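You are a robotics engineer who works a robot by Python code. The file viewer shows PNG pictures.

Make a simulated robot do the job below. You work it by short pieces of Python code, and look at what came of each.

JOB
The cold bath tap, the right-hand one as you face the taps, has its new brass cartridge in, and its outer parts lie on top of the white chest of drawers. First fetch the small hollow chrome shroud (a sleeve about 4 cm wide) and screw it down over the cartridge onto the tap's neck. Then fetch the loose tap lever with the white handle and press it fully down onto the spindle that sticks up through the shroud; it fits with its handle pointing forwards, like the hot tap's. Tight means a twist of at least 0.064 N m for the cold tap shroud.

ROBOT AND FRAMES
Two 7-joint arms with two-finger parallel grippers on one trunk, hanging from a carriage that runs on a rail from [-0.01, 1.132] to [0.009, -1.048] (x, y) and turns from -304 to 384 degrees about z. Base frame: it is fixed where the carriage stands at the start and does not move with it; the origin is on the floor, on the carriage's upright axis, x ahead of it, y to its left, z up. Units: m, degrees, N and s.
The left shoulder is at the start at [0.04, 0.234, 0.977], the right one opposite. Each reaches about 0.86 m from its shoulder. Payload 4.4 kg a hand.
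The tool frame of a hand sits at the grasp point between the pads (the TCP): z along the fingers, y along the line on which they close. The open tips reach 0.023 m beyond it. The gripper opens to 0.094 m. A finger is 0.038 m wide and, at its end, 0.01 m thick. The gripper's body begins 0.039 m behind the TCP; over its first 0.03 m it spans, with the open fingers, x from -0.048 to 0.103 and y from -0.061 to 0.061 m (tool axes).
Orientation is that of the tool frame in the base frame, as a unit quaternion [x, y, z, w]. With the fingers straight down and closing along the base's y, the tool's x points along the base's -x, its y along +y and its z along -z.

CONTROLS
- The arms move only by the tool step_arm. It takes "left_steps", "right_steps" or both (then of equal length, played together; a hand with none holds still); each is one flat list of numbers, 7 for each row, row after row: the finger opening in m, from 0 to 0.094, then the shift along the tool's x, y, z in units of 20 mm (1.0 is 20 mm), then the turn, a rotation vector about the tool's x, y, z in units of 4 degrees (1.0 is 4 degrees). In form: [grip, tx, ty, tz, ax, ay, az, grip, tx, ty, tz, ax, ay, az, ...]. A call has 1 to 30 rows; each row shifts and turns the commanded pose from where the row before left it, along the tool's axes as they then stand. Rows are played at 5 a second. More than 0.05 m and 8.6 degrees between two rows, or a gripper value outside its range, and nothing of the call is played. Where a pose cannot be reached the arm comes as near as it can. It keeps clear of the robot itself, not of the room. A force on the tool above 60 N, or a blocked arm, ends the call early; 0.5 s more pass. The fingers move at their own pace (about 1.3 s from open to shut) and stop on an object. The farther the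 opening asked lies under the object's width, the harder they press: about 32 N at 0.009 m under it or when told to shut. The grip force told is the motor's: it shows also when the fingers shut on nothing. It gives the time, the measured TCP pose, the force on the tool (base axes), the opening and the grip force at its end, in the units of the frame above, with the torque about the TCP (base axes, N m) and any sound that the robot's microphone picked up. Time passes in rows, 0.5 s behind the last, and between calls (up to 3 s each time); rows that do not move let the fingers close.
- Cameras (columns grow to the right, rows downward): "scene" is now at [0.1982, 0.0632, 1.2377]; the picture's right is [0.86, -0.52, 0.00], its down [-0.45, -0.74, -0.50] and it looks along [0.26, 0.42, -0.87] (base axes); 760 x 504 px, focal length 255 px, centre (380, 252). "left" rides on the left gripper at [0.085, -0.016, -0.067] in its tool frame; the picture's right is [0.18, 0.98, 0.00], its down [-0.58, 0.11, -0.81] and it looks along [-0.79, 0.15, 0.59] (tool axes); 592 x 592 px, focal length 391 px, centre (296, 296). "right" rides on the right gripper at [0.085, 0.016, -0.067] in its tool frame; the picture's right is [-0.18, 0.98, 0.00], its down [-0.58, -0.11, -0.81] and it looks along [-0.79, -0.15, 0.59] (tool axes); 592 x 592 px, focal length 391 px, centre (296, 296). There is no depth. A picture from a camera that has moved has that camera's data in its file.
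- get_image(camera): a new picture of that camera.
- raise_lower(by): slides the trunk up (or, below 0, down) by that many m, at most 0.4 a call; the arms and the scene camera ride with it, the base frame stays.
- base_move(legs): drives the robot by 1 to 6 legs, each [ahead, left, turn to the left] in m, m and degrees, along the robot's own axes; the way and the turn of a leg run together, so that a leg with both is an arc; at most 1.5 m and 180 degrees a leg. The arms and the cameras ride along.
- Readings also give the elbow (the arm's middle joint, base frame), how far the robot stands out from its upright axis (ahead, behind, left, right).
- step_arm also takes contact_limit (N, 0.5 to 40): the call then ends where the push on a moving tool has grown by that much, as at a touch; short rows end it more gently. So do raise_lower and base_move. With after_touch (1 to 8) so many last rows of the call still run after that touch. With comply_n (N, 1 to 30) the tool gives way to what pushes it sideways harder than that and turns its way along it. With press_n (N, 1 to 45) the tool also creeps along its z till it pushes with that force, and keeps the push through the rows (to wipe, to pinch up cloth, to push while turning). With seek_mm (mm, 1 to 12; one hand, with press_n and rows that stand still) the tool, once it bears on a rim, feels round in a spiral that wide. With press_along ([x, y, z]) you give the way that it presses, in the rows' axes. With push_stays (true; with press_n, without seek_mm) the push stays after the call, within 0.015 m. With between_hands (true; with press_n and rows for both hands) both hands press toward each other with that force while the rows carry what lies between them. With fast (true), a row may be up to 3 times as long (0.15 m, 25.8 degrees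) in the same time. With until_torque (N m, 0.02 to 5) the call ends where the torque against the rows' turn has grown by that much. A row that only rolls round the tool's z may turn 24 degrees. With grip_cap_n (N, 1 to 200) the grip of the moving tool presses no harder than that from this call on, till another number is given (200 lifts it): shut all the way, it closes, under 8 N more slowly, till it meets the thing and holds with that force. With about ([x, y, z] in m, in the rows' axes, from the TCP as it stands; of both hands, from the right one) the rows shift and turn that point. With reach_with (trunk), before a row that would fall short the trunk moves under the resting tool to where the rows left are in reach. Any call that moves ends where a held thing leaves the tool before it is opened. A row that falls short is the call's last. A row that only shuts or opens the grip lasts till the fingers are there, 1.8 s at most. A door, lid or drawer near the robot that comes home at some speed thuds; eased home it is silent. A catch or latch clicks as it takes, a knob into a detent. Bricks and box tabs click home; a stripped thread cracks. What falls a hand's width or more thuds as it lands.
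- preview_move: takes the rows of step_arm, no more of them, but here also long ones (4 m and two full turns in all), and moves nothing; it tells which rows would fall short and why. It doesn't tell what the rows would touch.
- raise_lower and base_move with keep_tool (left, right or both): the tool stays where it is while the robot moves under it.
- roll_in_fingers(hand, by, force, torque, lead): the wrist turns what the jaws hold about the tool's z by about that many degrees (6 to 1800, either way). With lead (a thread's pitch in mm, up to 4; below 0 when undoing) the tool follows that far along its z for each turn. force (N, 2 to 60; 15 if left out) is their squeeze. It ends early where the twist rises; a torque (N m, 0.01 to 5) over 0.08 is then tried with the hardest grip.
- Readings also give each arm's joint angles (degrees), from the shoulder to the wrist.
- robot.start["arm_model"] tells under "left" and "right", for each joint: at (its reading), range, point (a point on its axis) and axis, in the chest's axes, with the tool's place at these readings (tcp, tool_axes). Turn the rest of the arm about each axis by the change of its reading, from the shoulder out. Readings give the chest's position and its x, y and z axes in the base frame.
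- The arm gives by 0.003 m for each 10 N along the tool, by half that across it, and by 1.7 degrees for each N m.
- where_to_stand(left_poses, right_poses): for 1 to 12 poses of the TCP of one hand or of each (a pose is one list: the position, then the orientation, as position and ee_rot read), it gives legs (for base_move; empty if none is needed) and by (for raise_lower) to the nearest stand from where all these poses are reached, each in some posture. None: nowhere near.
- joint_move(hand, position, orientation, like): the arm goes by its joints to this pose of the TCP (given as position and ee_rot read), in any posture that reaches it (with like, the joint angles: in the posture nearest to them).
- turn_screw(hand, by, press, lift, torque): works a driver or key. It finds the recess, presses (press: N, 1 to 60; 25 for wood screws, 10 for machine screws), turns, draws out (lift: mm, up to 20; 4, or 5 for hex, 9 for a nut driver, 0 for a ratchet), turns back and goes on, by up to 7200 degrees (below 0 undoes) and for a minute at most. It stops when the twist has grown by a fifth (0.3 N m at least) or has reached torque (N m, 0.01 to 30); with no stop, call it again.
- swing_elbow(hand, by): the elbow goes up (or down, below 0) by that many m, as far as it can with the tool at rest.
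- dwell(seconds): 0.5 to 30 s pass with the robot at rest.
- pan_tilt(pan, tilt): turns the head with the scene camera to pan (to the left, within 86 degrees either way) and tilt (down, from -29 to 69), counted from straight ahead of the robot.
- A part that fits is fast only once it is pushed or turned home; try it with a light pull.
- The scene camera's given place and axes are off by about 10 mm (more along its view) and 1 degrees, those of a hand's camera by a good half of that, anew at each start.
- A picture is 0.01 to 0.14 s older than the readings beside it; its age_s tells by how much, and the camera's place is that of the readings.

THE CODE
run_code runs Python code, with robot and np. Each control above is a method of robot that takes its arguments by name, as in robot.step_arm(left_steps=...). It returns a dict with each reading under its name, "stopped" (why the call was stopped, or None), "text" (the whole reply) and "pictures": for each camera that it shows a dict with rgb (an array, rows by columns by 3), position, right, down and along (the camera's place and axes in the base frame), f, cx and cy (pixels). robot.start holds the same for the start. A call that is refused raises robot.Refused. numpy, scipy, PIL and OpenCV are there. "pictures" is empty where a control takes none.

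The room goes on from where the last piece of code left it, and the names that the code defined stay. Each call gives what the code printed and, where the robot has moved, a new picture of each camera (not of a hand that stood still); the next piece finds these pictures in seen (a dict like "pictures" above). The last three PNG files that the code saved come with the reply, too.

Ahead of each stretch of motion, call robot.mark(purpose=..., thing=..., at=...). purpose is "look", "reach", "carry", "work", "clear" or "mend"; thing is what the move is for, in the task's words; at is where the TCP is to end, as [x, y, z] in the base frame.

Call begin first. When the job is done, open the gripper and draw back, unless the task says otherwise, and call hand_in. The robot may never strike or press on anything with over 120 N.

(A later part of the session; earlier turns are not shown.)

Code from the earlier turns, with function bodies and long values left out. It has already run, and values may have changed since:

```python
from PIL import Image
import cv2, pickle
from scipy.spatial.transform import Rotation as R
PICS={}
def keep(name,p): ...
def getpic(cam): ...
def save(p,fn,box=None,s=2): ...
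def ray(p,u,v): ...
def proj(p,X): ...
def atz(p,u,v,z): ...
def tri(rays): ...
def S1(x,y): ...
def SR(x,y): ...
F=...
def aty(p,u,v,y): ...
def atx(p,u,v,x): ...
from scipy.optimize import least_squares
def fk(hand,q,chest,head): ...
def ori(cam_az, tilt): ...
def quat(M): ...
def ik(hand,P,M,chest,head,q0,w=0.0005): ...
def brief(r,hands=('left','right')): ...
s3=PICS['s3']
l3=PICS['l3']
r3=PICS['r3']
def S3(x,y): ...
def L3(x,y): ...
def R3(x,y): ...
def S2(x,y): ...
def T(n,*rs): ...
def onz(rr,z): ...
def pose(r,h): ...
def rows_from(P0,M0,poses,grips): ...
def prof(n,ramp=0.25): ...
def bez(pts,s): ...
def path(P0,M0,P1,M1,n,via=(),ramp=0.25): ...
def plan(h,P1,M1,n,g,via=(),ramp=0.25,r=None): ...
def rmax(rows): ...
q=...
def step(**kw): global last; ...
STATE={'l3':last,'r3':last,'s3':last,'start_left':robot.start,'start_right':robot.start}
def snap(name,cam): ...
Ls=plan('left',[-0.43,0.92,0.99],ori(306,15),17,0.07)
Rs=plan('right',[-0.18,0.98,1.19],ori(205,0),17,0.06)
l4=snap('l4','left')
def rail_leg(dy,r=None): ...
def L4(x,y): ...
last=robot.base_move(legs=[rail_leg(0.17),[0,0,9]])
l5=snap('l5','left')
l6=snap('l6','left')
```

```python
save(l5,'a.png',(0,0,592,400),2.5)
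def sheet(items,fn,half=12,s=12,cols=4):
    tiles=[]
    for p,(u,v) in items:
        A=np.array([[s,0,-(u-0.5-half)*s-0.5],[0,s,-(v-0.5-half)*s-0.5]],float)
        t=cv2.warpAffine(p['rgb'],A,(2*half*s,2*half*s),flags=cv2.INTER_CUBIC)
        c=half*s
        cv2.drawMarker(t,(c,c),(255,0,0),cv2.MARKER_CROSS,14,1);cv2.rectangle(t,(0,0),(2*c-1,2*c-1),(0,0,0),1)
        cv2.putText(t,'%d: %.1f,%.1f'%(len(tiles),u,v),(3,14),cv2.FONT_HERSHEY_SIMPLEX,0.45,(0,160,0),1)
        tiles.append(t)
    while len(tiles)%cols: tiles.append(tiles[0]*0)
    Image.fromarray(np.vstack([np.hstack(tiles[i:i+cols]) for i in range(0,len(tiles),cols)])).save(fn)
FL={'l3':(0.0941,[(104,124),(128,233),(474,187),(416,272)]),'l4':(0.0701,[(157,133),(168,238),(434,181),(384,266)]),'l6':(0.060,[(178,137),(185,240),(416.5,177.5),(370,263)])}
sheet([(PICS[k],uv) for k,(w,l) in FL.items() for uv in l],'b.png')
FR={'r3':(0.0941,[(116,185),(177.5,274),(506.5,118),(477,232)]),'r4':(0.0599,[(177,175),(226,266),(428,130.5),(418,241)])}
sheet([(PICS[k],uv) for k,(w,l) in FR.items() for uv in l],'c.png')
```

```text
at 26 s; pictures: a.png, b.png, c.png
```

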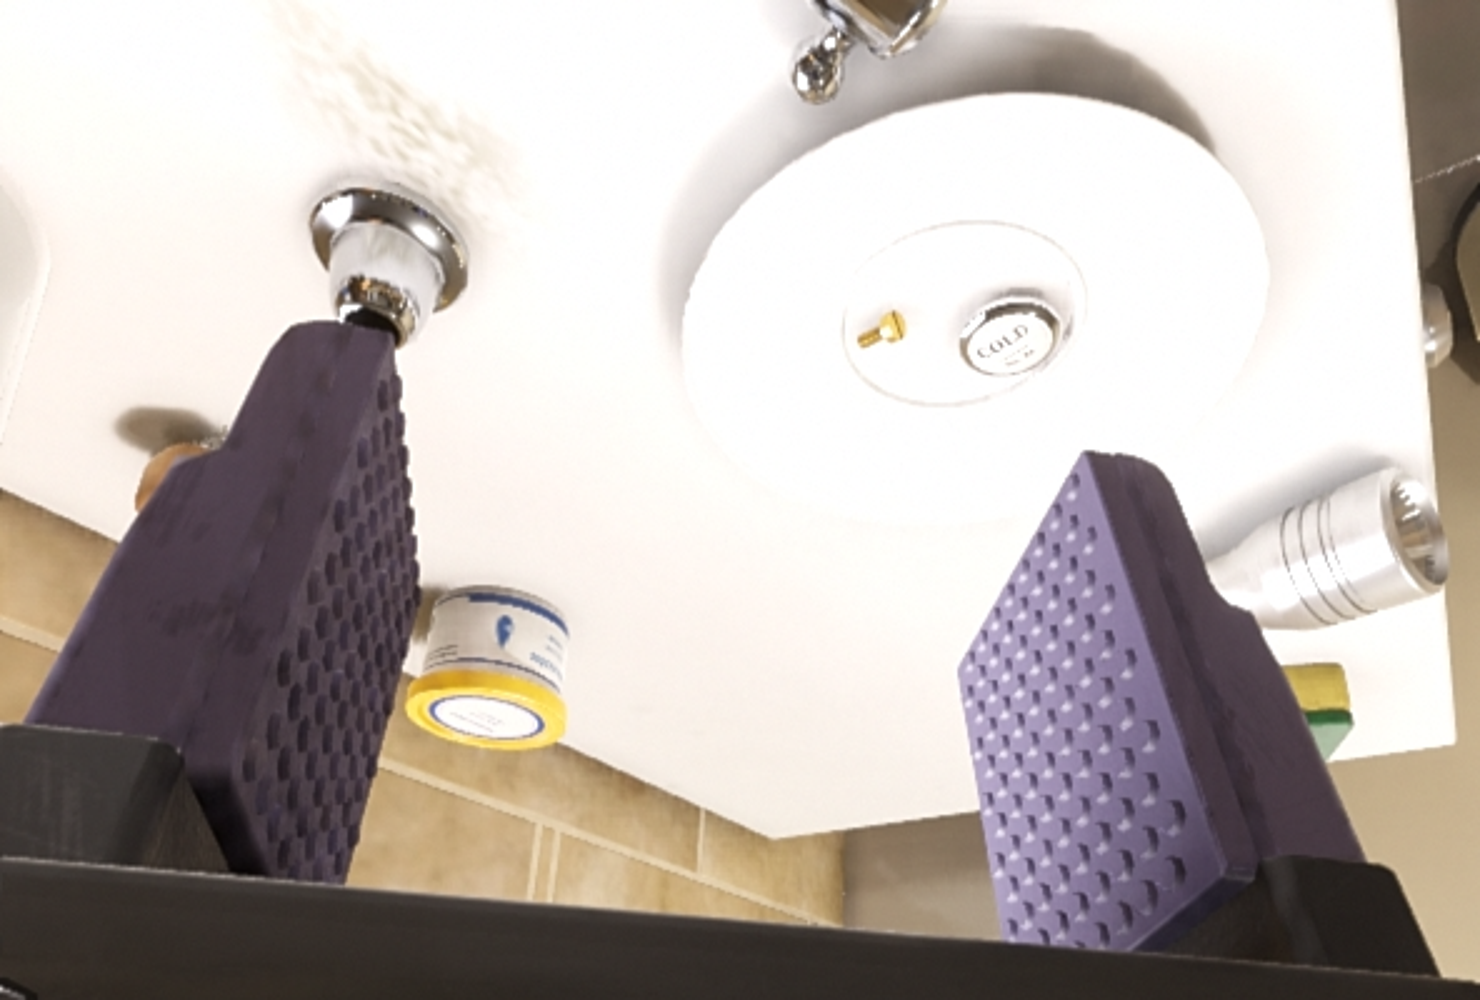

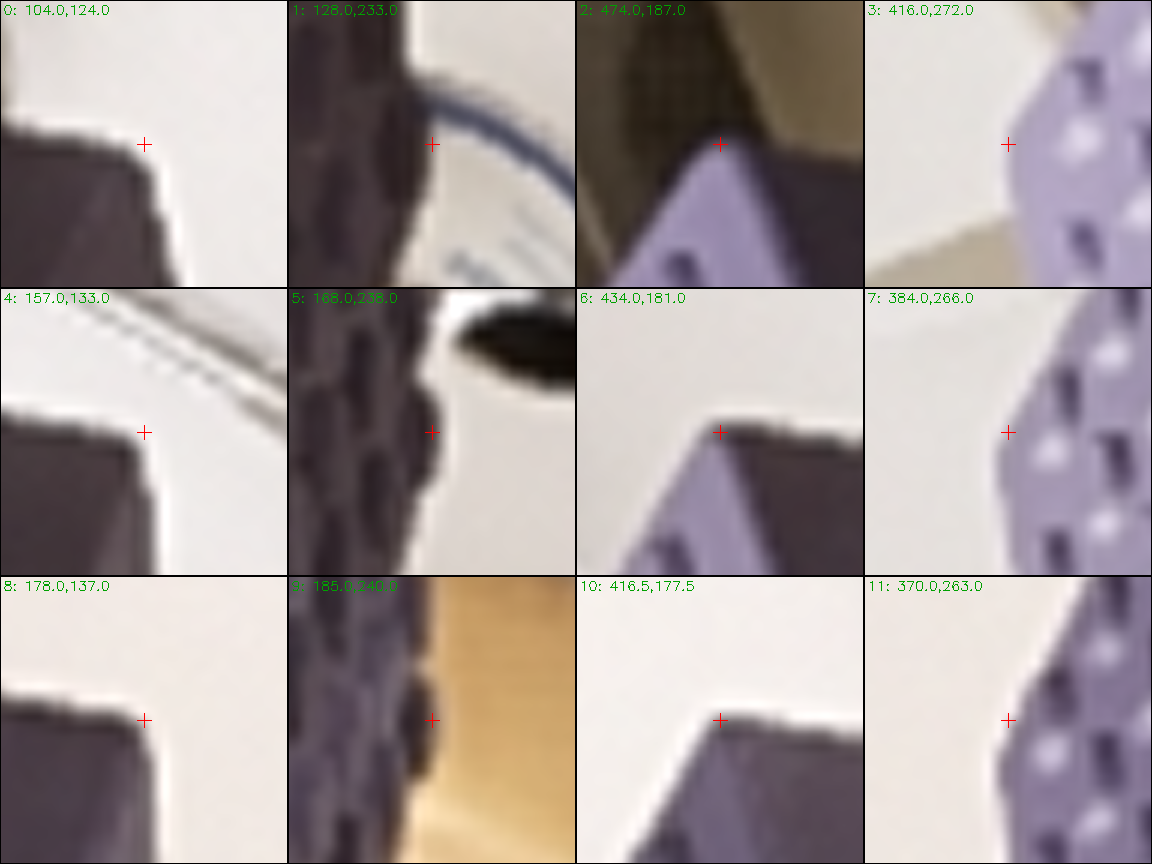

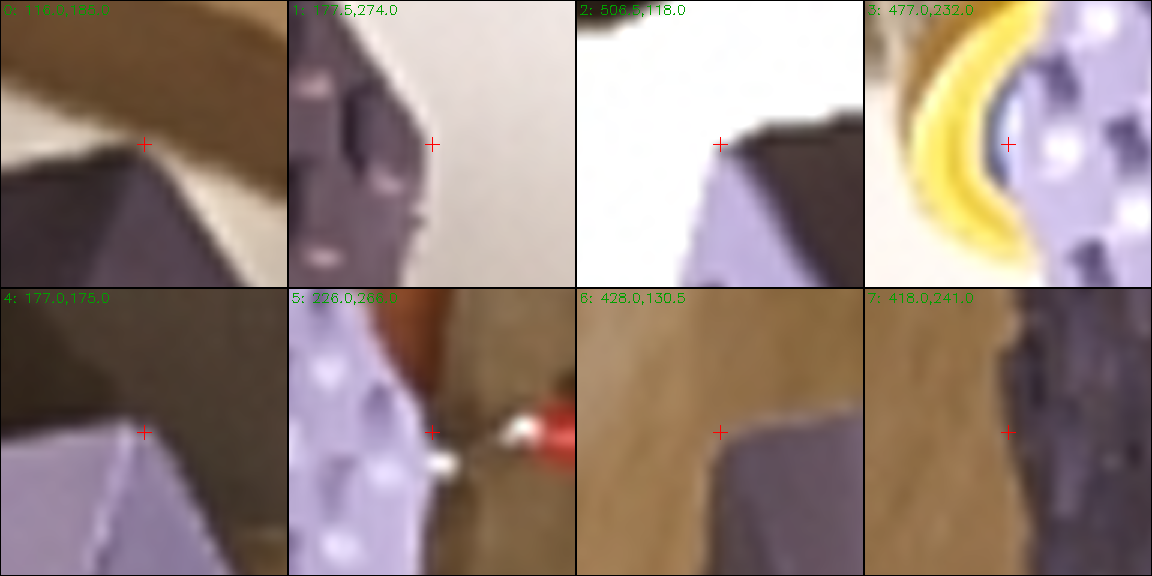

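```python
s6=snap('s6','scene');r6=snap('r6','right')
def camof(k): return {'s':'scene','l':'left','r':'right'}[k[6] if k.startswith('start_') else k[0]]
OBS={
'cap':{'l3':(218,127.8),'l4':(359.5,215),'l5':(404.8,137.2),'s3':(304.4,287.3)},
'screwtip':{'l3':(186.5,130.5),'l4':(316.5,216.5),'l5':(344.5,136.2),'l6':(557.5,136)},
'ball':{'l3':(148.5,62),'l4':(282,168),'l5':(327.2,30),'s3':(329.5,299.1)},
'lid':{'l4':(228,322),'l5':(194.4,286.4),'l6':(271,329),'s3':(345.5,227),'s2':(182.5,204.8)},
'BL':{'l3':(240,346),'l4':(340,349),'l5':(310,335.2),'l6':(367,362.5),'s3':(295.5,198.5),'s2':(120,210),'s6':(313,208)},
'FL':{'l4':(581,309),'l5':(582,297.6),'s3':(197,255.5),'s2':(16,257),'s6':(202,262)},
'BR':{'s3':(500,281),'r3':(164,91),'s2':(303,206.5),'start_scene':(83.5,59.5),'s6':(528,339)},
'FR':{'s3':(443,422),'s2':(281.3,249),'start_scene':(88.5,134.5)},
'shtop':{'l4':(177.7,230.3),'l6':(279.2,133.7),'r3':(498.7,102.8),'s3':(359.1,271.9)},
'drv':{'l3':(70.8,22.8),'l4':(183.7,137.7),'s3':(355,302.9)},
'tube':{'l3':(124.5,20.3),'l4':(255,132),'s3':(336.6,308.6)},
'hball':{'l4':(361.5,14.5),'s3':(314.6,339.5),'s2':(182.6,249.3)},
'ring':{'l4':(254,66),'s3':(337.2,324.3),'s6':(324.5,367.5)},
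'soap':{'s3':(421,162),'r3':(364,350),'s2':(225,145.5)},
'nozzle':{'s3':(468,212.5),'r3':(292,213)},
}
for k,(a,b) in F.items():
    if k in('cold base','ball','cradle mid'): continue
    OBS[k]={'s1':(300+a[0]/8,180+a[1]/8),'start_right':(220+b[0]/5,b[1]/5)}
OBS['hot cap']['start_scene']=(580+622/6,320+245/6)
FL={'l3':(0.0941,[(104,124.6),(127,233),(473.7,186),(415.6,273)]),'l4':(0.0701,[(156.6,133.2),(167,239),(433.2,180),(383,267.5)]),'l6':(0.060,[(178,137),(184,241.5),(416,177),(369,265.5)])}
FR={'r3':(0.0941,[(116,184.7),(177.3,274),(506.5,118),(477,233)]),'r4':(0.0599,[(177,173.7),(226,266.5),(427.5,130.5),(418,241)])}
FING={**FL,**FR}
CAL={c:np.zeros(8) for c in('scene','left','right')}
def cam(k,cal=None):
    p=PICS[k];c=(cal or CAL)[camof(k)]
    A=np.column_stack([p['right'],p['down'],p['along']])
    return np.array(p['position'])+A@c[:3],A@R.from_rotvec(c[3:6]).as_matrix(),p['f']*(1+c[6]),p['cx'],p['cy'],c[7]
def cproj(k,X,cal=None):
    o,A,f,cx,cy,k1=cam(k,cal);d=(np.array(X)-o)@A
    n=d[...,:2]/d[...,2:3];n=n*(1+k1*(n**2).sum(-1,keepdims=True))
    return n*f+[cx,cy]
def cray(k,u,v):
    o,A,f,cx,cy,k1=cam(k);n0=np.array([u-cx,v-cy])/f;n=n0.copy()
    for _ in range(8): n=n0/(1+k1*(n@n))
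    d=A@np.r_[n,1];return o,d/np.linalg.norm(d)
def BA(sf=1e-4,sk=1e-4,verbose=True):
    names=list(OBS);X0=[tri([cray(k,*uv) for k,uv in OBS[n].items()])[0] for n in names]
    x0=np.r_[CAL['scene'],CAL['left'],CAL['right'],[0.019,0.0005,0.023],np.ravel(X0)]
    def un(x): return {'scene':x[:8],'left':x[8:16],'right':x[16:24]},x[24:27],dict(zip(names,x[27:].reshape(-1,3)))
    def f(x):
        cal,g,X=un(x);res=[]
        for n in names:
            for k,uv in OBS[n].items():
                e=(cproj(k,X[n],cal)-uv)/(0.6 if camof(k)=='scene' else 0.9)
                res+=list(e/(1+(e@e)/6)**0.25)
        for k,(w,l) in FING.items():
            P,M=pose(STATE[k],camof(k))
            for (sx,sy),uv in zip(((1,-1),(-1,-1),(1,1),(-1,1)),l):
                res+=list((cproj(k,P+M@[sx*g[0],sy*(w/2+g[1]),g[2]],cal)-uv)/np.array([0.7,0.7 if sx>0 else 2]))
        for c,s in(('scene',1),('left',.6),('right',.6)):
            res+=list(cal[c]/np.array([.008*s,.008*s,.014*s,.015*s,.015*s,.015*s,sf,sk]))
        res+=list((g-[0.019,0.0005,0.023])/[0.001,0.0006,0.0007])
        res+=[(X[a][2]-X['BL'][2])/0.001 for a in('FL','BR','FR')]
        return np.array(res)
    s=least_squares(f,x0,x_scale=0.01);cal,g,X=un(s.x)
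    cov=np.sqrt(np.diag(np.linalg.inv(s.jac.T@s.jac)))
    print('cost',s.cost,'finger',g)
    for i,c in enumerate(cal): print(c,cal[c][:3],np.degrees(cal[c][3:6]),cal[c][6:],'sd',cov[8*i:8*i+3],np.degrees(cov[8*i+3:8*i+6]))
    if verbose:
        for n in names: print(n,X[n],{k:(cproj(k,X[n],cal)-uv).round(1).tolist() for k,uv in OBS[n].items()})
    return cal,X
_=BA(0.03,0.05,False)
cal,PT=BA()
```

```text
cost 178.85858187085225 finger [0.0187 0.0012 0.0231]
scene [ 0.0043 -0.0024  0.0036] [-0.4358 -0.2405 -0.4197] [-0.0024 -0.0011] sd [0.002  0.0019 0.0045] [0.1496 0.1609 0.0673]
left [0.0003 0.0028 0.0073] [0.0575 0.6937 0.0618] [-0.0054  0.0048] sd [0.0002 0.0006 0.0009] [0.1132 0.0967 0.0784]
right [-0.0039  0.0022  0.0114] [-0.1299  0.0262  0.4933] [ 0.0054 -0.0458] sd [0.0003 0.0007 0.0011] [0.2097 0.1427 0.103 ]
cost 186.58847037281495 finger [0.0187 0.0015 0.0232]
scene [ 0.0058 -0.0014  0.0031] [-0.4001 -0.3638 -0.4236] [ 0. -0.] sd [0.0011 0.0018 0.0014] [0.1394 0.0769 0.0638]
left [0.0003 0.0032 0.0062] [0.1436 0.6885 0.0431] [-0.  0.] sd [0.0002 0.0006 0.0007] [0.0969 0.0932 0.0765]
right [-0.0039  0.0029  0.01  ] [0.1392 0.0873 0.3698] [ 0. -0.] sd [0.0003 0.0006 0.0006] [0.1344 0.1125 0.0932]
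cap [-0.617   1.0271  0.8314] {'l3': [0.1, -1.1], 'l4': [0.7, -0.1], 'l5': [-0.8, 0.7], 's3': [-0.0, 0.3]}
screwtip [-0.599   1.0631  0.8273] {'l3': [-0.6, -0.7], 'l4': [0.5, 0.1], 'l5': [0.3, 0.9], 'l6': [-0.2, -0.4]}
ball [-0.5236  1.0333  0.8345] {'l3': [-0.2, -0.4], 'l4': [-0.4, -0.5], 'l5': [0.2, 0.8], 's3': [-0.0, 0.9]}
lid [-0.6725  1.2903  0.8685] {'l4': [-0.9, -0.2], 'l5': [0.2, 1.0], 'l6': [0.7, -0.5], 's3': [0.5, -0.5], 's2': [0.2, 0.5]}
BL [-1.0415  1.3766  0.8178] {'l3': [-0.3, -0.2], 'l4': [-0.4, 0.2], 'l5': [-1.0, 1.0], 'l6': [1.0, -0.3], 's3': [0.2, 0.0], 's2': [-0.0, 0.3], 's6': [-0.6, -0.3]}
FL [-1.0355  0.9293  0.8188] {'l4': [0.3, -1.0], 'l5': [-0.6, -0.6], 's3': [0.1, -0.3], 's2': [-0.3, 0.4], 's6': [0.0, -0.0]}
BR [-0.1447  1.3878  0.8177] {'s3': [0.5, 0.6], 'r3': [1.0, -0.5], 's2': [0.6, -0.3], 'start_scene': [0.1, -0.2], 's6': [0.1, -1.1]}
FR [-0.1411  0.9436  0.8172] {'s3': [-0.1, 0.2], 's2': [-0.4, -0.3], 'start_scene': [-0.0, -0.6]}
shtop [-0.5103  1.1555  0.849 ] {'l4': [-0.5, 0.4], 'l6': [0.7, -0.1], 'r3': [-1.2, 0.3], 's3': [0.5, -0.0]}
drv [-0.4592  1.0662  0.8321] {'l3': [0.1, 0.1], 'l4': [-0.1, 0.1], 's3': [-0.0, 0.2]}
tube [-0.4874  1.0221  0.8342] {'l3': [-0.2, 0.2], 'l4': [0.1, 0.1], 's3': [0.1, 0.4]}
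hball [-0.4707  0.9246  0.8361] {'l4': [0.4, 0.1], 's3': [0.7, 0.0], 's2': [0.4, -0.1]}
ring [-0.4568  0.9884  0.83  ] {'l4': [0.0, 0.1], 's3': [-0.0, 0.2], 's6': [0.1, 0.0]}
soap [-0.4586  1.3994  1.1113] {'s3': [0.4, 1.7], 'r3': [0.3, 0.9], 's2': [0.1, -0.0]}
nozzle [-0.2732  1.2758  1.0854] {'s3': [-0.4, -0.5], 'r3': [-0.3, -0.4]}
spindle tip [ 0.6913 -0.3404  0.7338] {'s1': [-0.4, -0.1], 'start_right': [-0.3, -0.1]}
brass flange [ 0.6871 -0.3386  0.6863] {'s1': [-0.4, -0.1], 'start_right': [-0.3, -0.1]}
hot cap [ 0.6867 -0.1622  0.7534] {'s1': [-0.1, -0.7], 'start_right': [0.0, -0.1], 'start_scene': [-0.2, 0.1]}
cradle R back [ 0.736  -0.2912  0.9076] {'s1': [-0.1, -0.1], 'start_right': [-0.1, -0.1]}
cradle R front [ 0.7012 -0.2924  0.9049] {'s1': [-0.4, -0.2], 'start_right': [-0.3, -0.2]}
cradle L back [ 0.7371 -0.2087  0.9056] {'s1': [0.0, 0.0], 'start_right': [0.0, 0.0]}
cradle L front [ 0.6978 -0.2091  0.9075] {'s1': [-0.1, -0.1], 'start_right': [-0.1, -0.1]}
at 26 s; pictures: none, as the robot has not moved
```

```python
CAL=cal
g=[0.0187,0.0015,0.0232]
for k,(w,l) in FING.items():
    P,M=pose(STATE[k],camof(k))
    print(k,[(cproj(k,P+M@[sx*g[0],sy*(w/2+g[1]),g[2]])-uv).round(1).tolist() for (sx,sy),uv in zip(((1,-1),(-1,-1),(1,1),(-1,1)),l)], M.T@(PICS[k]['position']-P), M.T@PICS[k]['along'])
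def overlay(k,curves,fn,box,s,pts=()):
    im=np.array(Image.fromarray(PICS[k]['rgb']).crop(box).resize((int((box[2]-box[0])*s),int((box[3]-box[1])*s)),Image.BICUBIC))
    cols=[(255,0,0),(0,200,0),(0,0,255),(255,0,255),(0,200,200),(255,140,0)]
    for i,c in enumerate(curves):
        uv=(cproj(k,np.array(c))-box[:2])*s-0.5
        cv2.polylines(im,[(uv*16).astype(np.int32)],False,cols[i%6],1,cv2.LINE_AA,4)
    for i,c in enumerate(pts):
        uv=(cproj(k,np.array(c))-box[:2])*s
        cv2.drawMarker(im,(int(uv[0]),int(uv[1])),cols[i%6],cv2.MARKER_CROSS,12,1)
    Image.fromarray(im).save(fn)
def circ(c,r,ax=(0,0,1)):
    ax=np.array(ax,float);ax/=np.linalg.norm(ax);a=np.cross(ax,[0.3,0.9,0.1]);a/=np.linalg.norm(a);b=np.cross(ax,a)
    t=np.linspace(0,2*np.pi,181)[:,None];return np.array(c)+r*(a*np.cos(t)+b*np.sin(t))
sh=onz(cray('l6',279.2,133.7),0.849);print(sh)
overlay('l6',[circ(sh-[0,0,d],r) for d,r in((0,0.0072),(0.008,0.0105),(0.022,0.0125),(0.026,0.019),(0.029,0.019))],'a.png',(220,20,350,170),7)
overlay('l5',[circ(sh-[0,0,d],r) for d,r in((0,0.0072),(0.008,0.0105),(0.022,0.0125),(0.026,0.019),(0.029,0.019))],'b.png',(110,60,200,150),10)
```

```text
l3 [[4.6, -2.7], [3.9, -0.3], [3.8, -1.7], [2.8, -3.4]] [ 0.0839 -0.0164 -0.067 ] [-0.7949  0.1463  0.5889]
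l4 [[-1.7, 2.6], [-1.2, 2.7], [-1.3, 2.0], [-1.0, 1.5]] [ 0.0847 -0.0152 -0.0664] [-0.7929  0.1469  0.5913]
l6 [[-3.3, -0.1], [-3.3, 0.8], [-2.1, 0.3], [-1.5, 0.6]] [ 0.0841 -0.0148 -0.0667] [-0.7918  0.1478  0.5926]
r3 [[1.9, -1.0], [0.8, -1.1], [2.3, -1.5], [1.8, 0.3]] [ 0.0831  0.0152 -0.0658] [-0.7917 -0.1497  0.5922]
r4 [[-0.4, 1.1], [-1.9, 0.3], [-2.7, 1.9], [-2.0, 0.5]] [ 0.0841  0.0162 -0.0668] [-0.7915 -0.1487  0.5928]
[-0.5102  1.1558  0.849 ]
at 26 s; pictures: a.png, b.png
```

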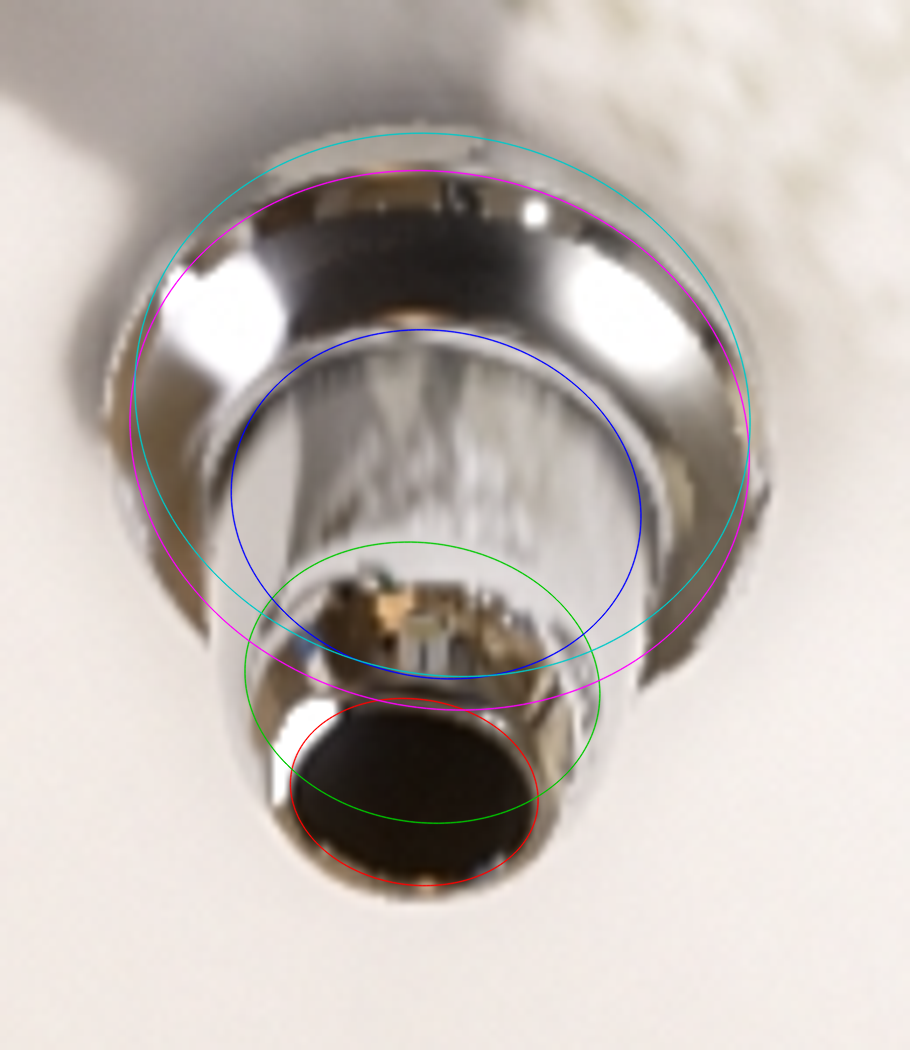

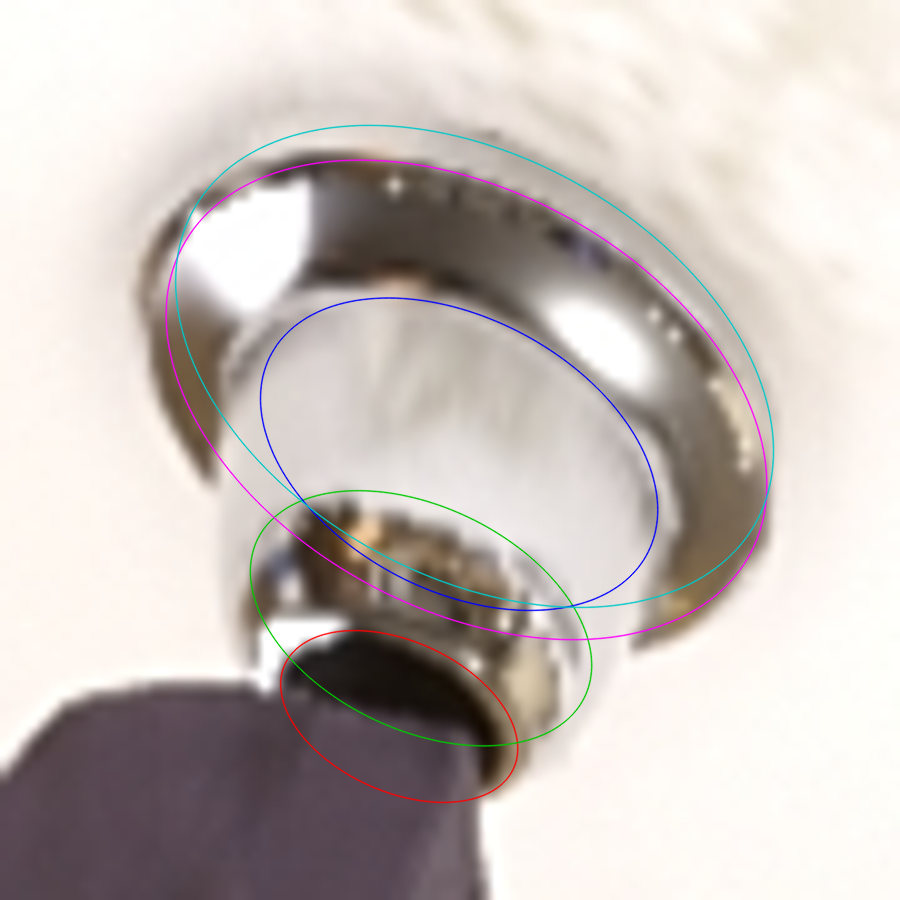

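```python
def mounts():
    out={}
    for h in('left','right'):
        ts=[];Rs=[]
        for k in PICS:
            if camof(k)==h and k in STATE:
                P,M=pose(STATE[k],h);p=PICS[k]
                ts.append(M.T@(p['position']-P));Rs.append(M.T@np.column_stack([p['right'],p['down'],p['along']]))
        nom=np.array([0.085,-0.016 if h=='left' else 0.016,-0.067])
        out[h]=(np.clip(np.mean(ts,0),nom-0.0004,nom+0.0004),R.from_matrix(Rs).mean().as_matrix())
    return out
MT=mounts();print(MT)
def tool(k):
    p=PICS[k];t,A=MT[camof(k)]
    M=R.from_matrix(np.column_stack([p['right'],p['down'],p['along']])@A.T).as_matrix()
    return p['position']-M@t,M
RAW=dict(STATE)
def fixstate(k):
    P,M=tool(k);h=camof(k);STATE[k]={**STATE[k],h+'_position':P,h+'_ee_rot':quat(M)}
for k in FING: fixstate(k)
CAL,PT=BA(verbose=False)
print({k:PT[k] for k in('BL','FR','shtop','ball','hball','tube','ring','spindle tip')})
sh=onz(cray('l6',279.2,133.7),PT['shtop'][2]);print(sh)
Mg=ori(313,15)
Pg=sh+[0,0,-0.0185+0.004]-0.019*Mg[:,2];print(Pg)
assert abs(Pg[2]-0.853)<0.003
robot.mark(purpose="reach",thing="chrome shroud",at=Pg.tolist())
r=step(left_steps=plan('left',Pg,Mg,8,0.05,via=[Pg+[0,0,0.045]]))
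l7=snap('l7','left');print(tool('l7')[0])
PROF=((0,0.0072),(0.007,0.012),(0.0205,0.014),(0.025,0.0205),(0.029,0.0195))
overlay('l7',[circ(sh-[0,0,d],r) for d,r in PROF],'a.png',(150,90,450,340),4)
```

```text
{'left': (array([ 0.0846, -0.0157, -0.0671]), array([[ 0.1837, -0.5813, -0.7927],
       [ 0.983 ,  0.1098,  0.1473],
       [ 0.0014, -0.8062,  0.5916]])), 'right': (array([ 0.0846,  0.0164, -0.0666]), array([[-0.1842, -0.5826, -0.7916],
       [ 0.9829, -0.108 , -0.1492],
       [ 0.0014, -0.8056,  0.5925]]))}
cost 30.136509095540397 finger [0.0185 0.0009 0.0231]
scene [ 0.0057 -0.0017  0.0041] [-0.3946 -0.3387 -0.4381] [ 0. -0.] sd [0.0011 0.0018 0.0014] [0.1391 0.0764 0.0632]
left [0.0009 0.003  0.0083] [ 0.1471  0.5079 -0.0343] [-0. -0.] sd [0.0002 0.0006 0.0007] [0.0955 0.0923 0.0763]
right [-0.0042  0.0029  0.013 ] [0.1555 0.0135 0.3982] [-0. -0.] sd [0.0002 0.0006 0.0006] [0.1296 0.1051 0.0917]
{'BL': array([-1.0424,  1.3793,  0.8163]), 'FR': array([-0.1412,  0.9451,  0.8157]), 'shtop': array([-0.5116,  1.1569,  0.848 ]), 'ball': array([-0.5241,  1.0342,  0.8346]), 'hball': array([-0.4716,  0.9259,  0.8356]), 'tube': array([-0.4879,  1.023 ,  0.834 ]), 'ring': array([-0.4574,  0.9892,  0.83  ]), 'spindle tip': array([ 0.6933, -0.3416,  0.7322])}
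[-0.5117  1.157   0.848 ]
[-0.5084  1.1534  0.8518]
t 27.6 stopped: None
  left [-0.5087, 1.1531, 0.8521] [0.909, -0.396, -0.12, -0.052] F [-0.2, -0.3, 0.1] T [-0.01, -0.02, 0.01] w 0.0499 gf 0.1
    q [81.8, 0.8, -97.1, 54.1, -103.7, 68.8, -132.5] elbow [-0.4586, 0.8011, 1.0667]
  base [-0.0088, 0.7175, 142.7] chest [-0.0062, 0.7168, 1.1249]
   left joints allow a turn about the tool's z of : [40.0, -320.0]
[-0.5083  1.1525  0.8498]
at 28 s; pictures: scene, left, a.png
```

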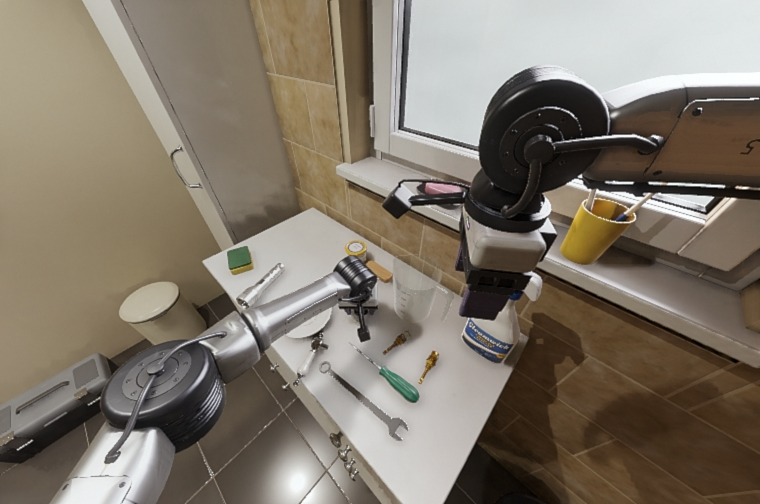

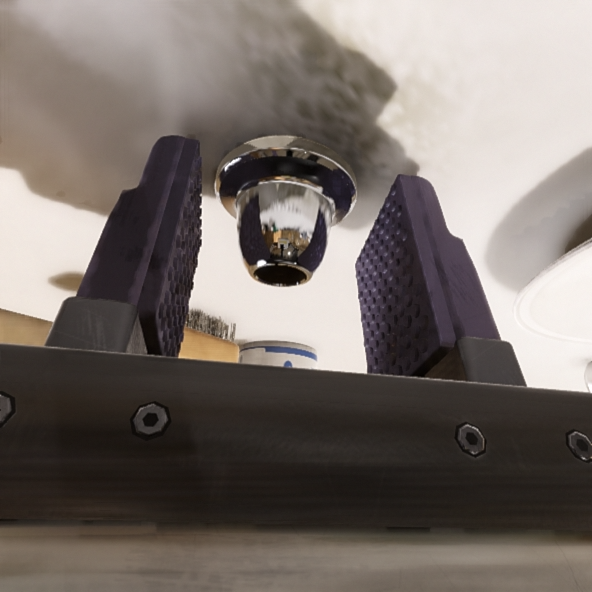

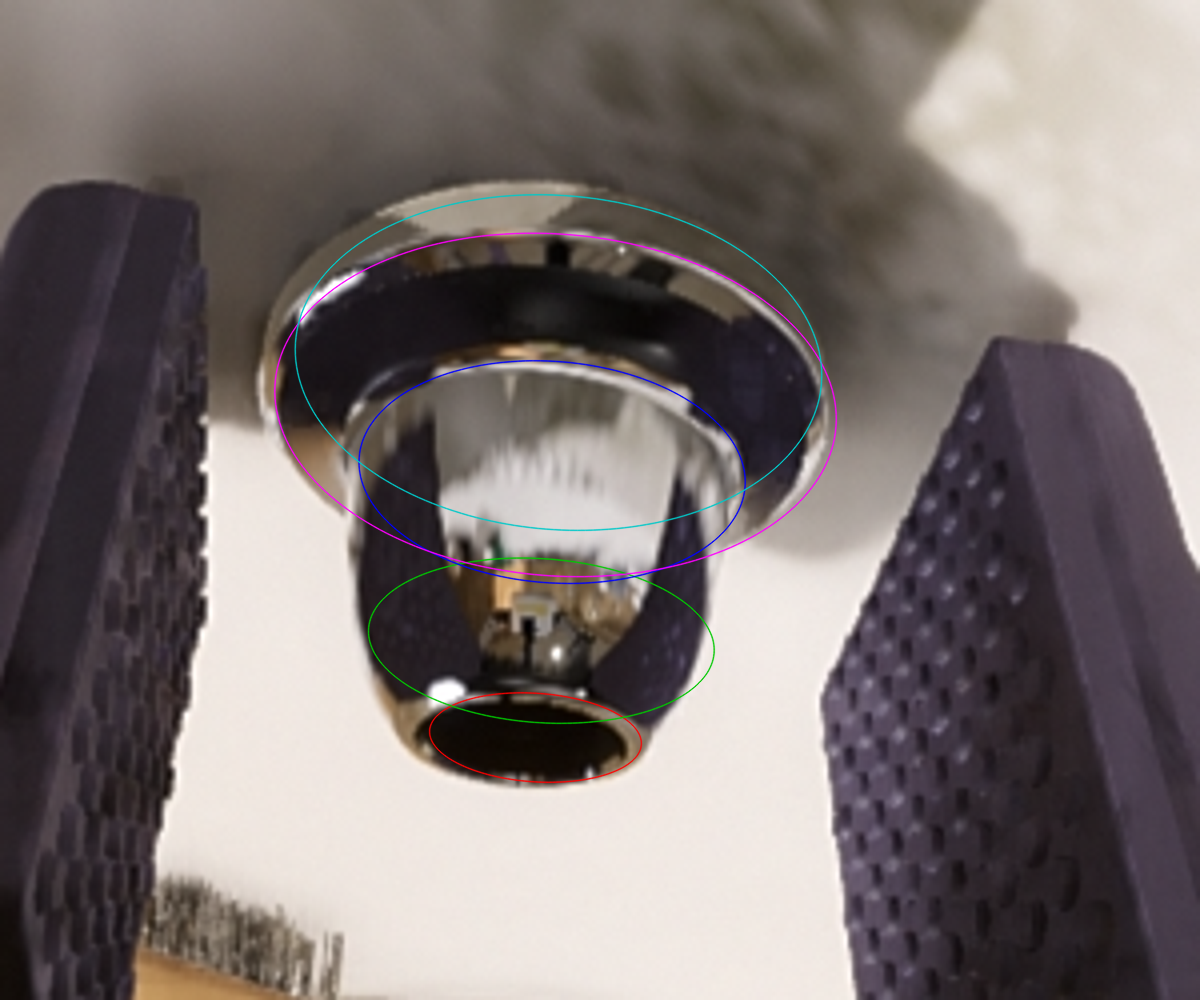

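```python
print(STATE['l7']['left_position'],STATE['l7']['time_s'])
sh=T('top',cray('l6',279.2,133.7),cray('l7',281.8,274.2))
P,M=tool('l7');print(M.T@(sh-P))
want=sh+[0,0,-0.018+0.004]-0.019*M[:,2];d=want-P;print(d)
assert np.linalg.norm(d)<0.005
t=(M.T@d/0.02).tolist()
r=step(left_steps=[0.04]+t+[0,0,0]+[0.0,0,0,0,0,0,0],grip_cap_n=22)
l8=snap('l8','left');print(tool('l8')[0])
overlay('l8',[circ(sh-[0,0,d],r) for d,r in PROF],'a.png',(150,90,450,340),4)
```

```text
[-0.5087, 1.1531, 0.8521] 27.6
top [-0.5119  1.1576  0.8475] [0.0003 0.0003]
[-0.0054 -0.0008  0.0039]
[-0.0003  0.0015  0.002 ]
t 28.9 stopped: None
  left [-0.5101, 1.1552, 0.8549] [0.909, -0.396, -0.12, -0.052] F [1.5, -1.7, 4.5] T [-0.08, 0.02, 0.05] w 0.0265 gf 20.5
    q [82.0, 0.6, -96.9, 53.8, -103.4, 69.1, -132.7] elbow [-0.457, 0.8039, 1.0684]
  base [-0.0088, 0.7175, 142.7] chest [-0.0064, 0.7168, 1.125]
   left joints allow a turn about the tool's z of : [40.0, -320.0]
[-0.51    1.1545  0.8539]
at 29 s; pictures: scene, left, a.png
```

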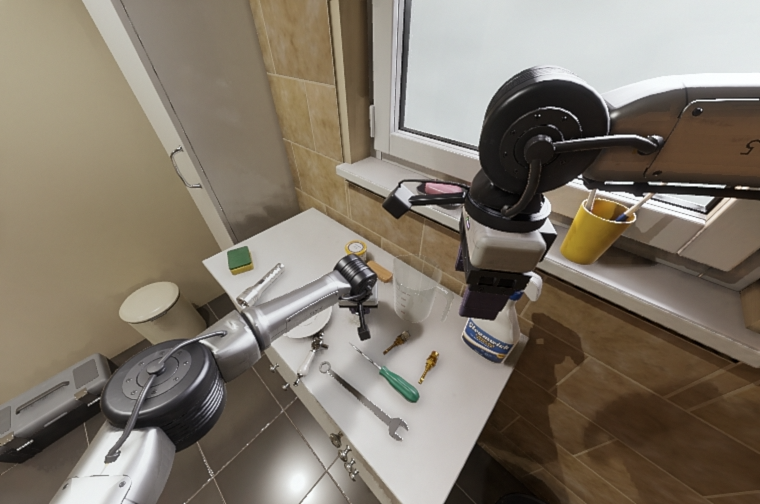

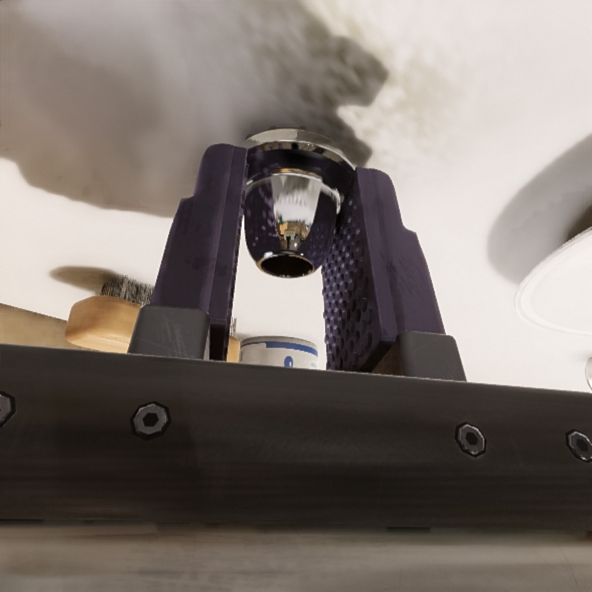

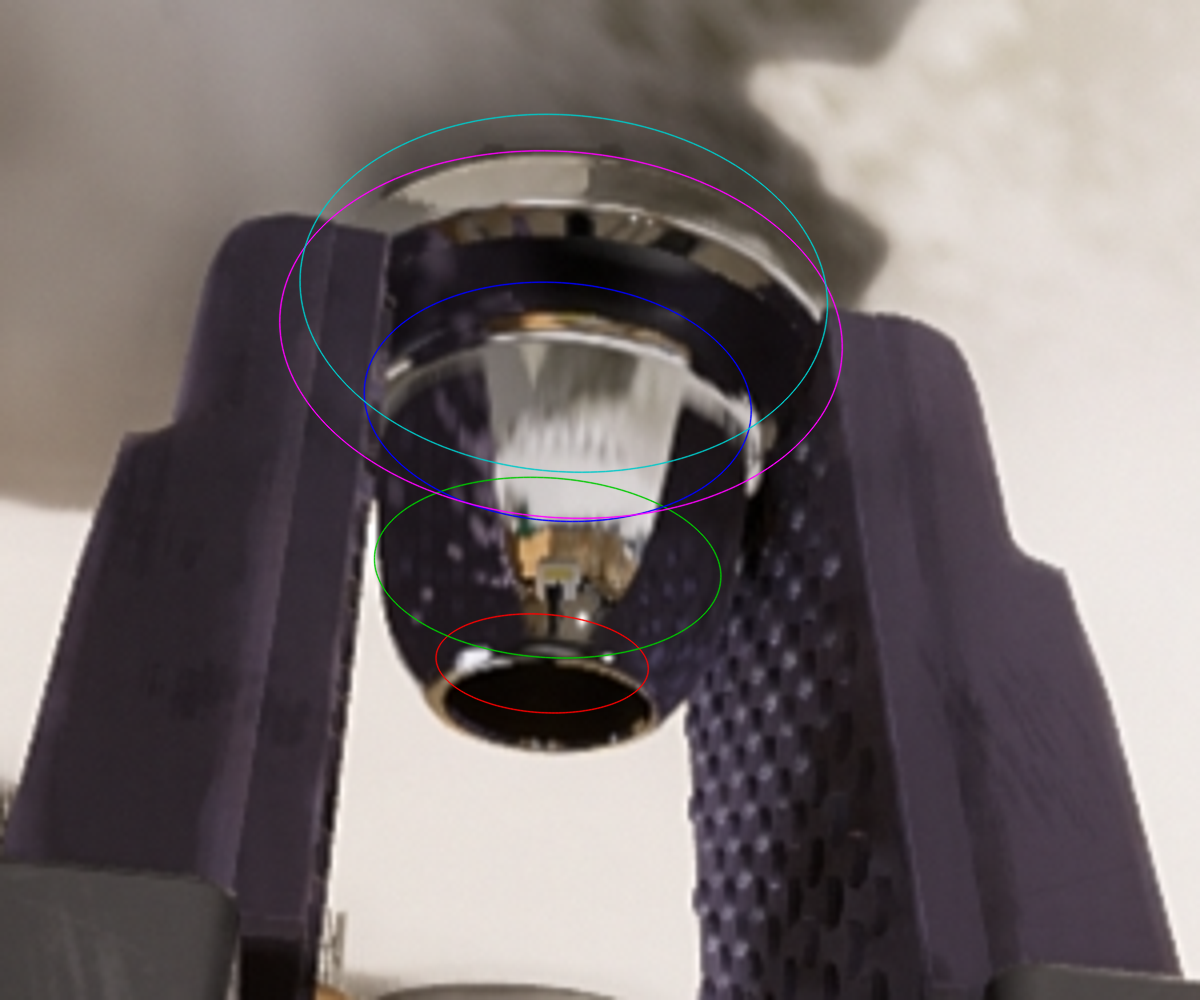

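```python
hh=PT['hball']-PT['ball'];hh/=np.linalg.norm(hh)
hub=PT['ball']+hh*((PT['tube']-PT['ball'])@hh);uu=hub-PT['tube'];print(hub,hh,uu,np.linalg.norm(uu));uu/=np.linalg.norm(uu)
HP=((0.020,0.0075),(0.035,0.0088),(0.05,0.0098),(0.064,0.0125),(0.076,0.009))
overlay('l4',[circ(hub+hh*a,r,hh) for a,r in HP]+[circ(hub+uu*a,r,uu) for a,r in((-0.0277,0.005),(-0.011,0.0135),(0.009,0.0135))],'a.png',(220,0,400,190),6)
az=np.degrees(np.arctan2(-hh[1],-hh[0]));print(az)
Ml=ori(az,-45)
Pl=hub+hh*0.063-Ml@[-0.010,0,0.014];print(Pl)
for c,h in(([-0.006,0.717,1.125],142.7),([-0.006,0.6,1.125],142.7),([-0.006,0.5,1.125],142.7)):
    q=last['right_joint angles'];P0,M0=pose(last,'right');P0=P0+np.array(c)-last['chest position']
    for P,M in path(P0,M0,Pl,Ml,10):
        q,e1,e2=ik('right',P,M,c,h,q)
    print(q.round(0),e1,e2,fk('right',q,c,h)[2][3])
print(robot.preview_move(right_steps=plan('right',Pl,Ml,20,0.04))['text'])
```

```text
[-0.5128  1.0109  0.8348] [ 0.4365 -0.8997  0.0078] [-0.025  -0.0121  0.0008] 0.027742667356889742
115.87972749926976
[-0.4841  0.9517  0.8523]
[ 105.  -22. -136.   83. -104.   70.  138.] 1.1070240163610285e-07 3.6723499985217596e-05 [-0.2573  1.0038  1.1939]
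[ 102.   -7. -135.   84. -115.   69.  130.] 8.689426080045352e-08 3.186102405022317e-05 [-0.2259  0.9812  1.1813]
[ 100.    4. -135.   80. -120.   63.  121.] 8.799054909006805e-08 3.098170396819991e-05 [-0.1918  0.9383  1.1673]
right hand would fall short: row 14, 15, 16, 17, 18, 19, 20 (row 14: the arm would meet the other arm; short by 0.021 m and 5.0 degrees; another posture of the arm reaches the last pose; with reach_with the robot looks for a place from which the rows are in reach)
at 29 s; pictures: scene, a.png
```

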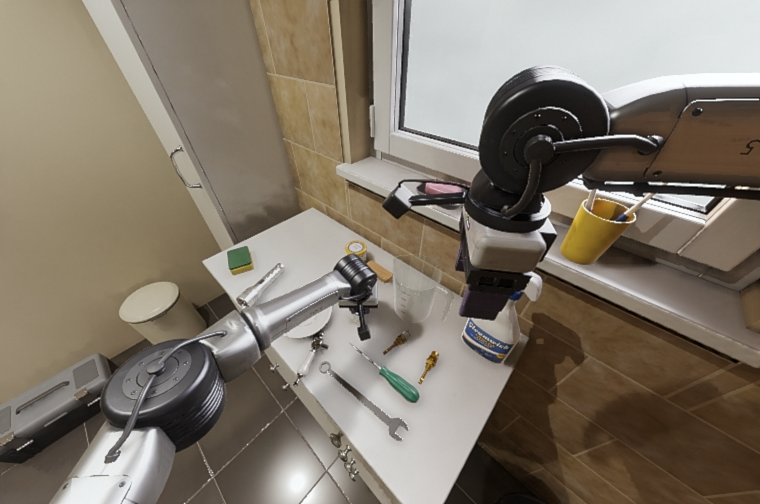

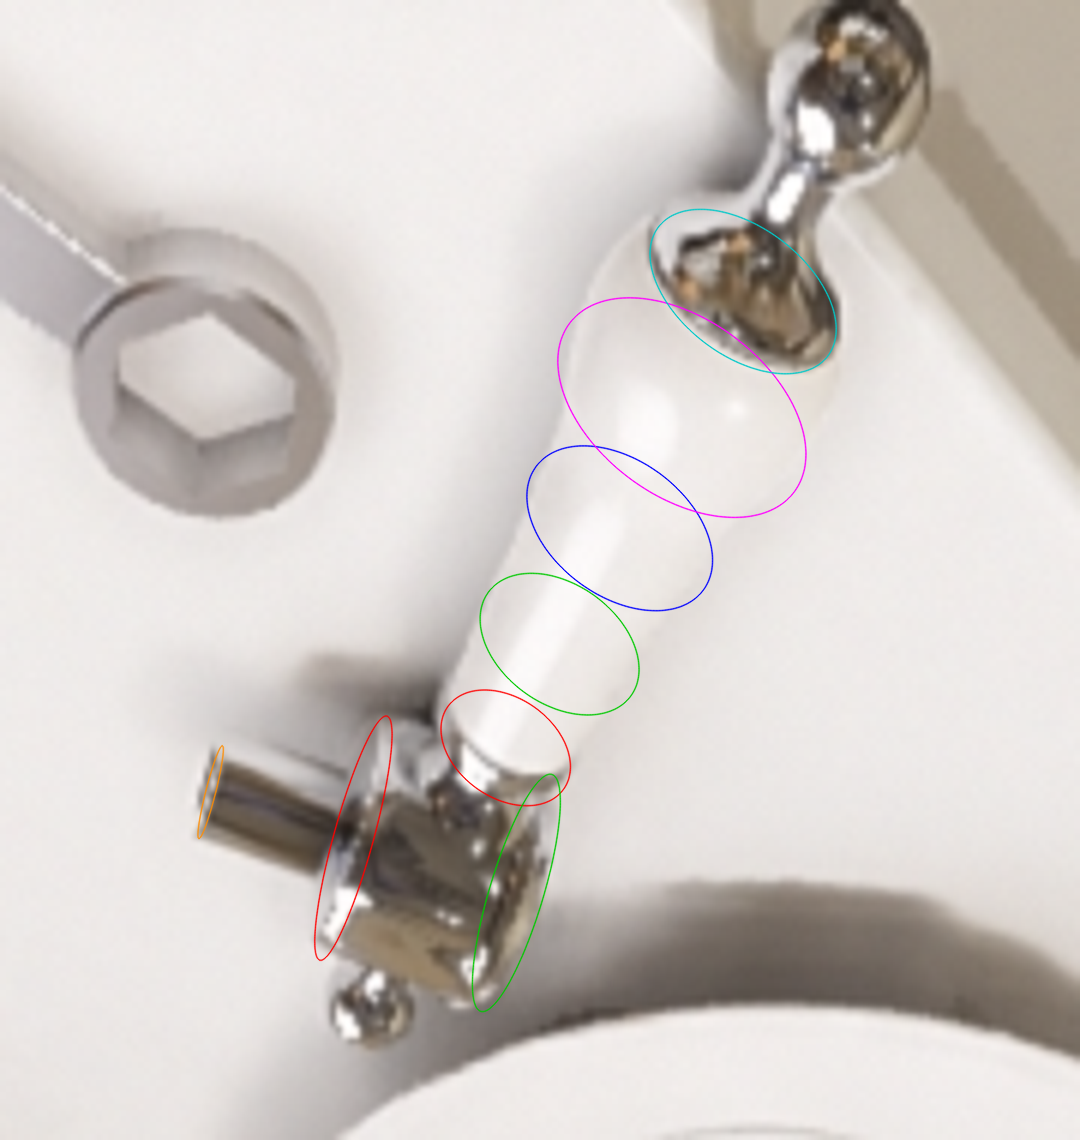

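```python
P0,M0=pose(last,'left')
tgt=np.array([-0.60,0.72,1.07])
robot.mark(purpose="carry",thing="chrome shroud",at=[0.693,-0.341,0.72])
n=24;ps=[]
for s in prof(n,0.3):
    a=max(0,(s-0.12)/0.88)
    ps.append((bez([P0,P0+[0,0,0.09],P0+[0,-0.06,0.2],tgt+[0.03,0.16,0],tgt],s),ori(313+87*a,15)))
Ls=rows_from(P0,M0,ps,0.0);print(rmax(Ls));print(robot.preview_move(left_steps=Ls)['text'])
r=step(left_steps=Ls)
l9=snap('l9','left');s9=snap('s9','scene')
```

```text
(np.float64(0.0385), np.float64(5.43))
every row is in reach
t 34.0 stopped: None
  left [-0.6025, 0.7182, 1.0681] [0.931, 0.34, -0.123, 0.046] F [0.8, 0.2, 0.1] T [0.0, -0.02, -0.05] w 0.0264 gf 21.2
    q [104.8, 61.7, -92.2, 112.1, -91.5, 106.7, -54.0] elbow [-0.5255, 0.4277, 1.177]
  base [-0.0088, 0.7175, 142.7] chest [-0.0057, 0.7163, 1.1258]
   left joints allow a turn about the tool's z of : [110.0, -220.0]
at 34 s; pictures: scene, left
```

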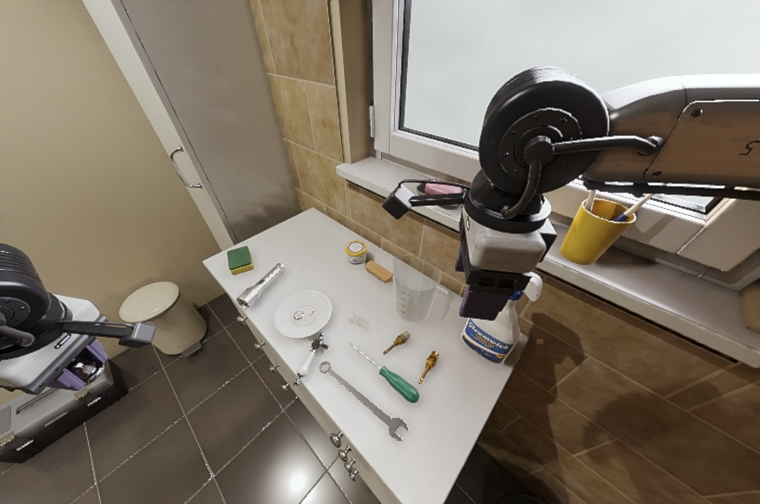

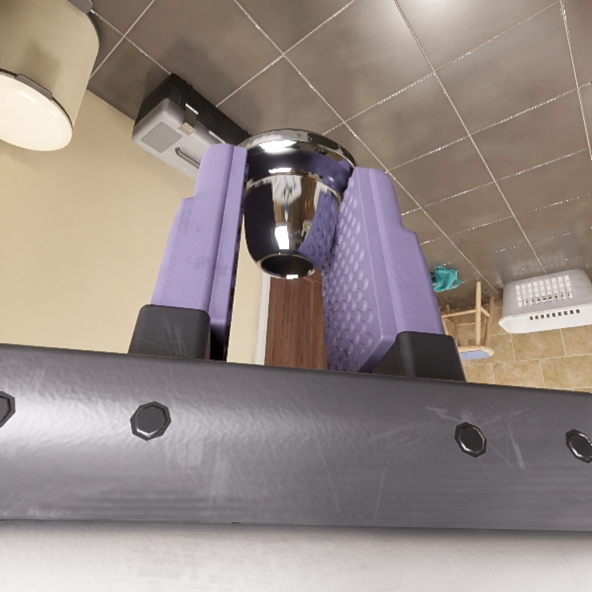

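```python
Pl=hub+hh*0.066-Ml@[-0.010,0,0.014]
robot.mark(purpose="reach",thing="tap lever with the white handle",at=Pl.tolist())
last=robot.base_move(legs=[rail_leg(-0.12)]);brief(last)
Rs=plan('right',Pl+[0,0,0.05],Ml,20,0.038,via=[Pl+[0.03,-0.02,0.2]]);print(rmax(Rs))
pv=robot.preview_move(right_steps=Rs)['text'];print(pv)
if 'every row' in pv:
    r=step(right_steps=Rs)
    r10=snap('r10','right');s10=snap('s10','scene')
    overlay('r10',[circ(hub+hh*a,r,hh) for a,r in HP]+[circ(hub+uu*a,r,uu) for a,r in((-0.0277,0.006),(-0.011,0.0135),(0.009,0.0135))]+[circ(PT['ring'],0.0135)],'a.png',(100,0,500,400),3,pts=[PT['ball'],PT['hball'],PT['drv']])
```

```text
t 35.5 stopped: None
  left [-0.6002, 0.6016, 1.0687] [0.932, 0.338, -0.122, 0.047] F [-0.1, -0.5, -0.5] T [0.06, 0.0, 0.01] w 0.0264 gf 20.6
    q [104.8, 61.6, -92.2, 112.0, -91.5, 106.7, -54.1] elbow [-0.5267, 0.3106, 1.1769]
  right [-0.2454, 0.9949, 1.1893] [-0.292, 0.956, 0.002, 0.003] F [-0.3, 0.0, 0.6] T [0.03, 0.02, 0.0] w 0.0599 gf 0.0
    q [140.6, 37.4, -117.4, 109.4, -51.6, 85.3, -11.1] elbow [0.0646, 1.0987, 1.3553]
  base [-0.0058, 0.5964, 142.5] chest [-0.0061, 0.597, 1.1255]
(np.float64(0.0291), np.float64(6.6))
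every row is in reach
t 40.0 stopped: None
  right [-0.4836, 0.9477, 0.9004] [0.489, 0.785, 0.201, -0.324] F [-0.3, -0.3, 0.3] T [-0.01, -0.01, -0.02] w 0.038 gf 0.1
    q [104.6, -3.0, -128.6, 86.9, -114.7, 73.3, 125.8] elbow [-0.2116, 0.9955, 1.2027]
  base [-0.0058, 0.5959, 142.5] chest [-0.0058, 0.5974, 1.1273]
   right joints allow a turn about the tool's z of : [80.0, -300.0]
at 40 s; pictures: scene, right, left, a.png
```

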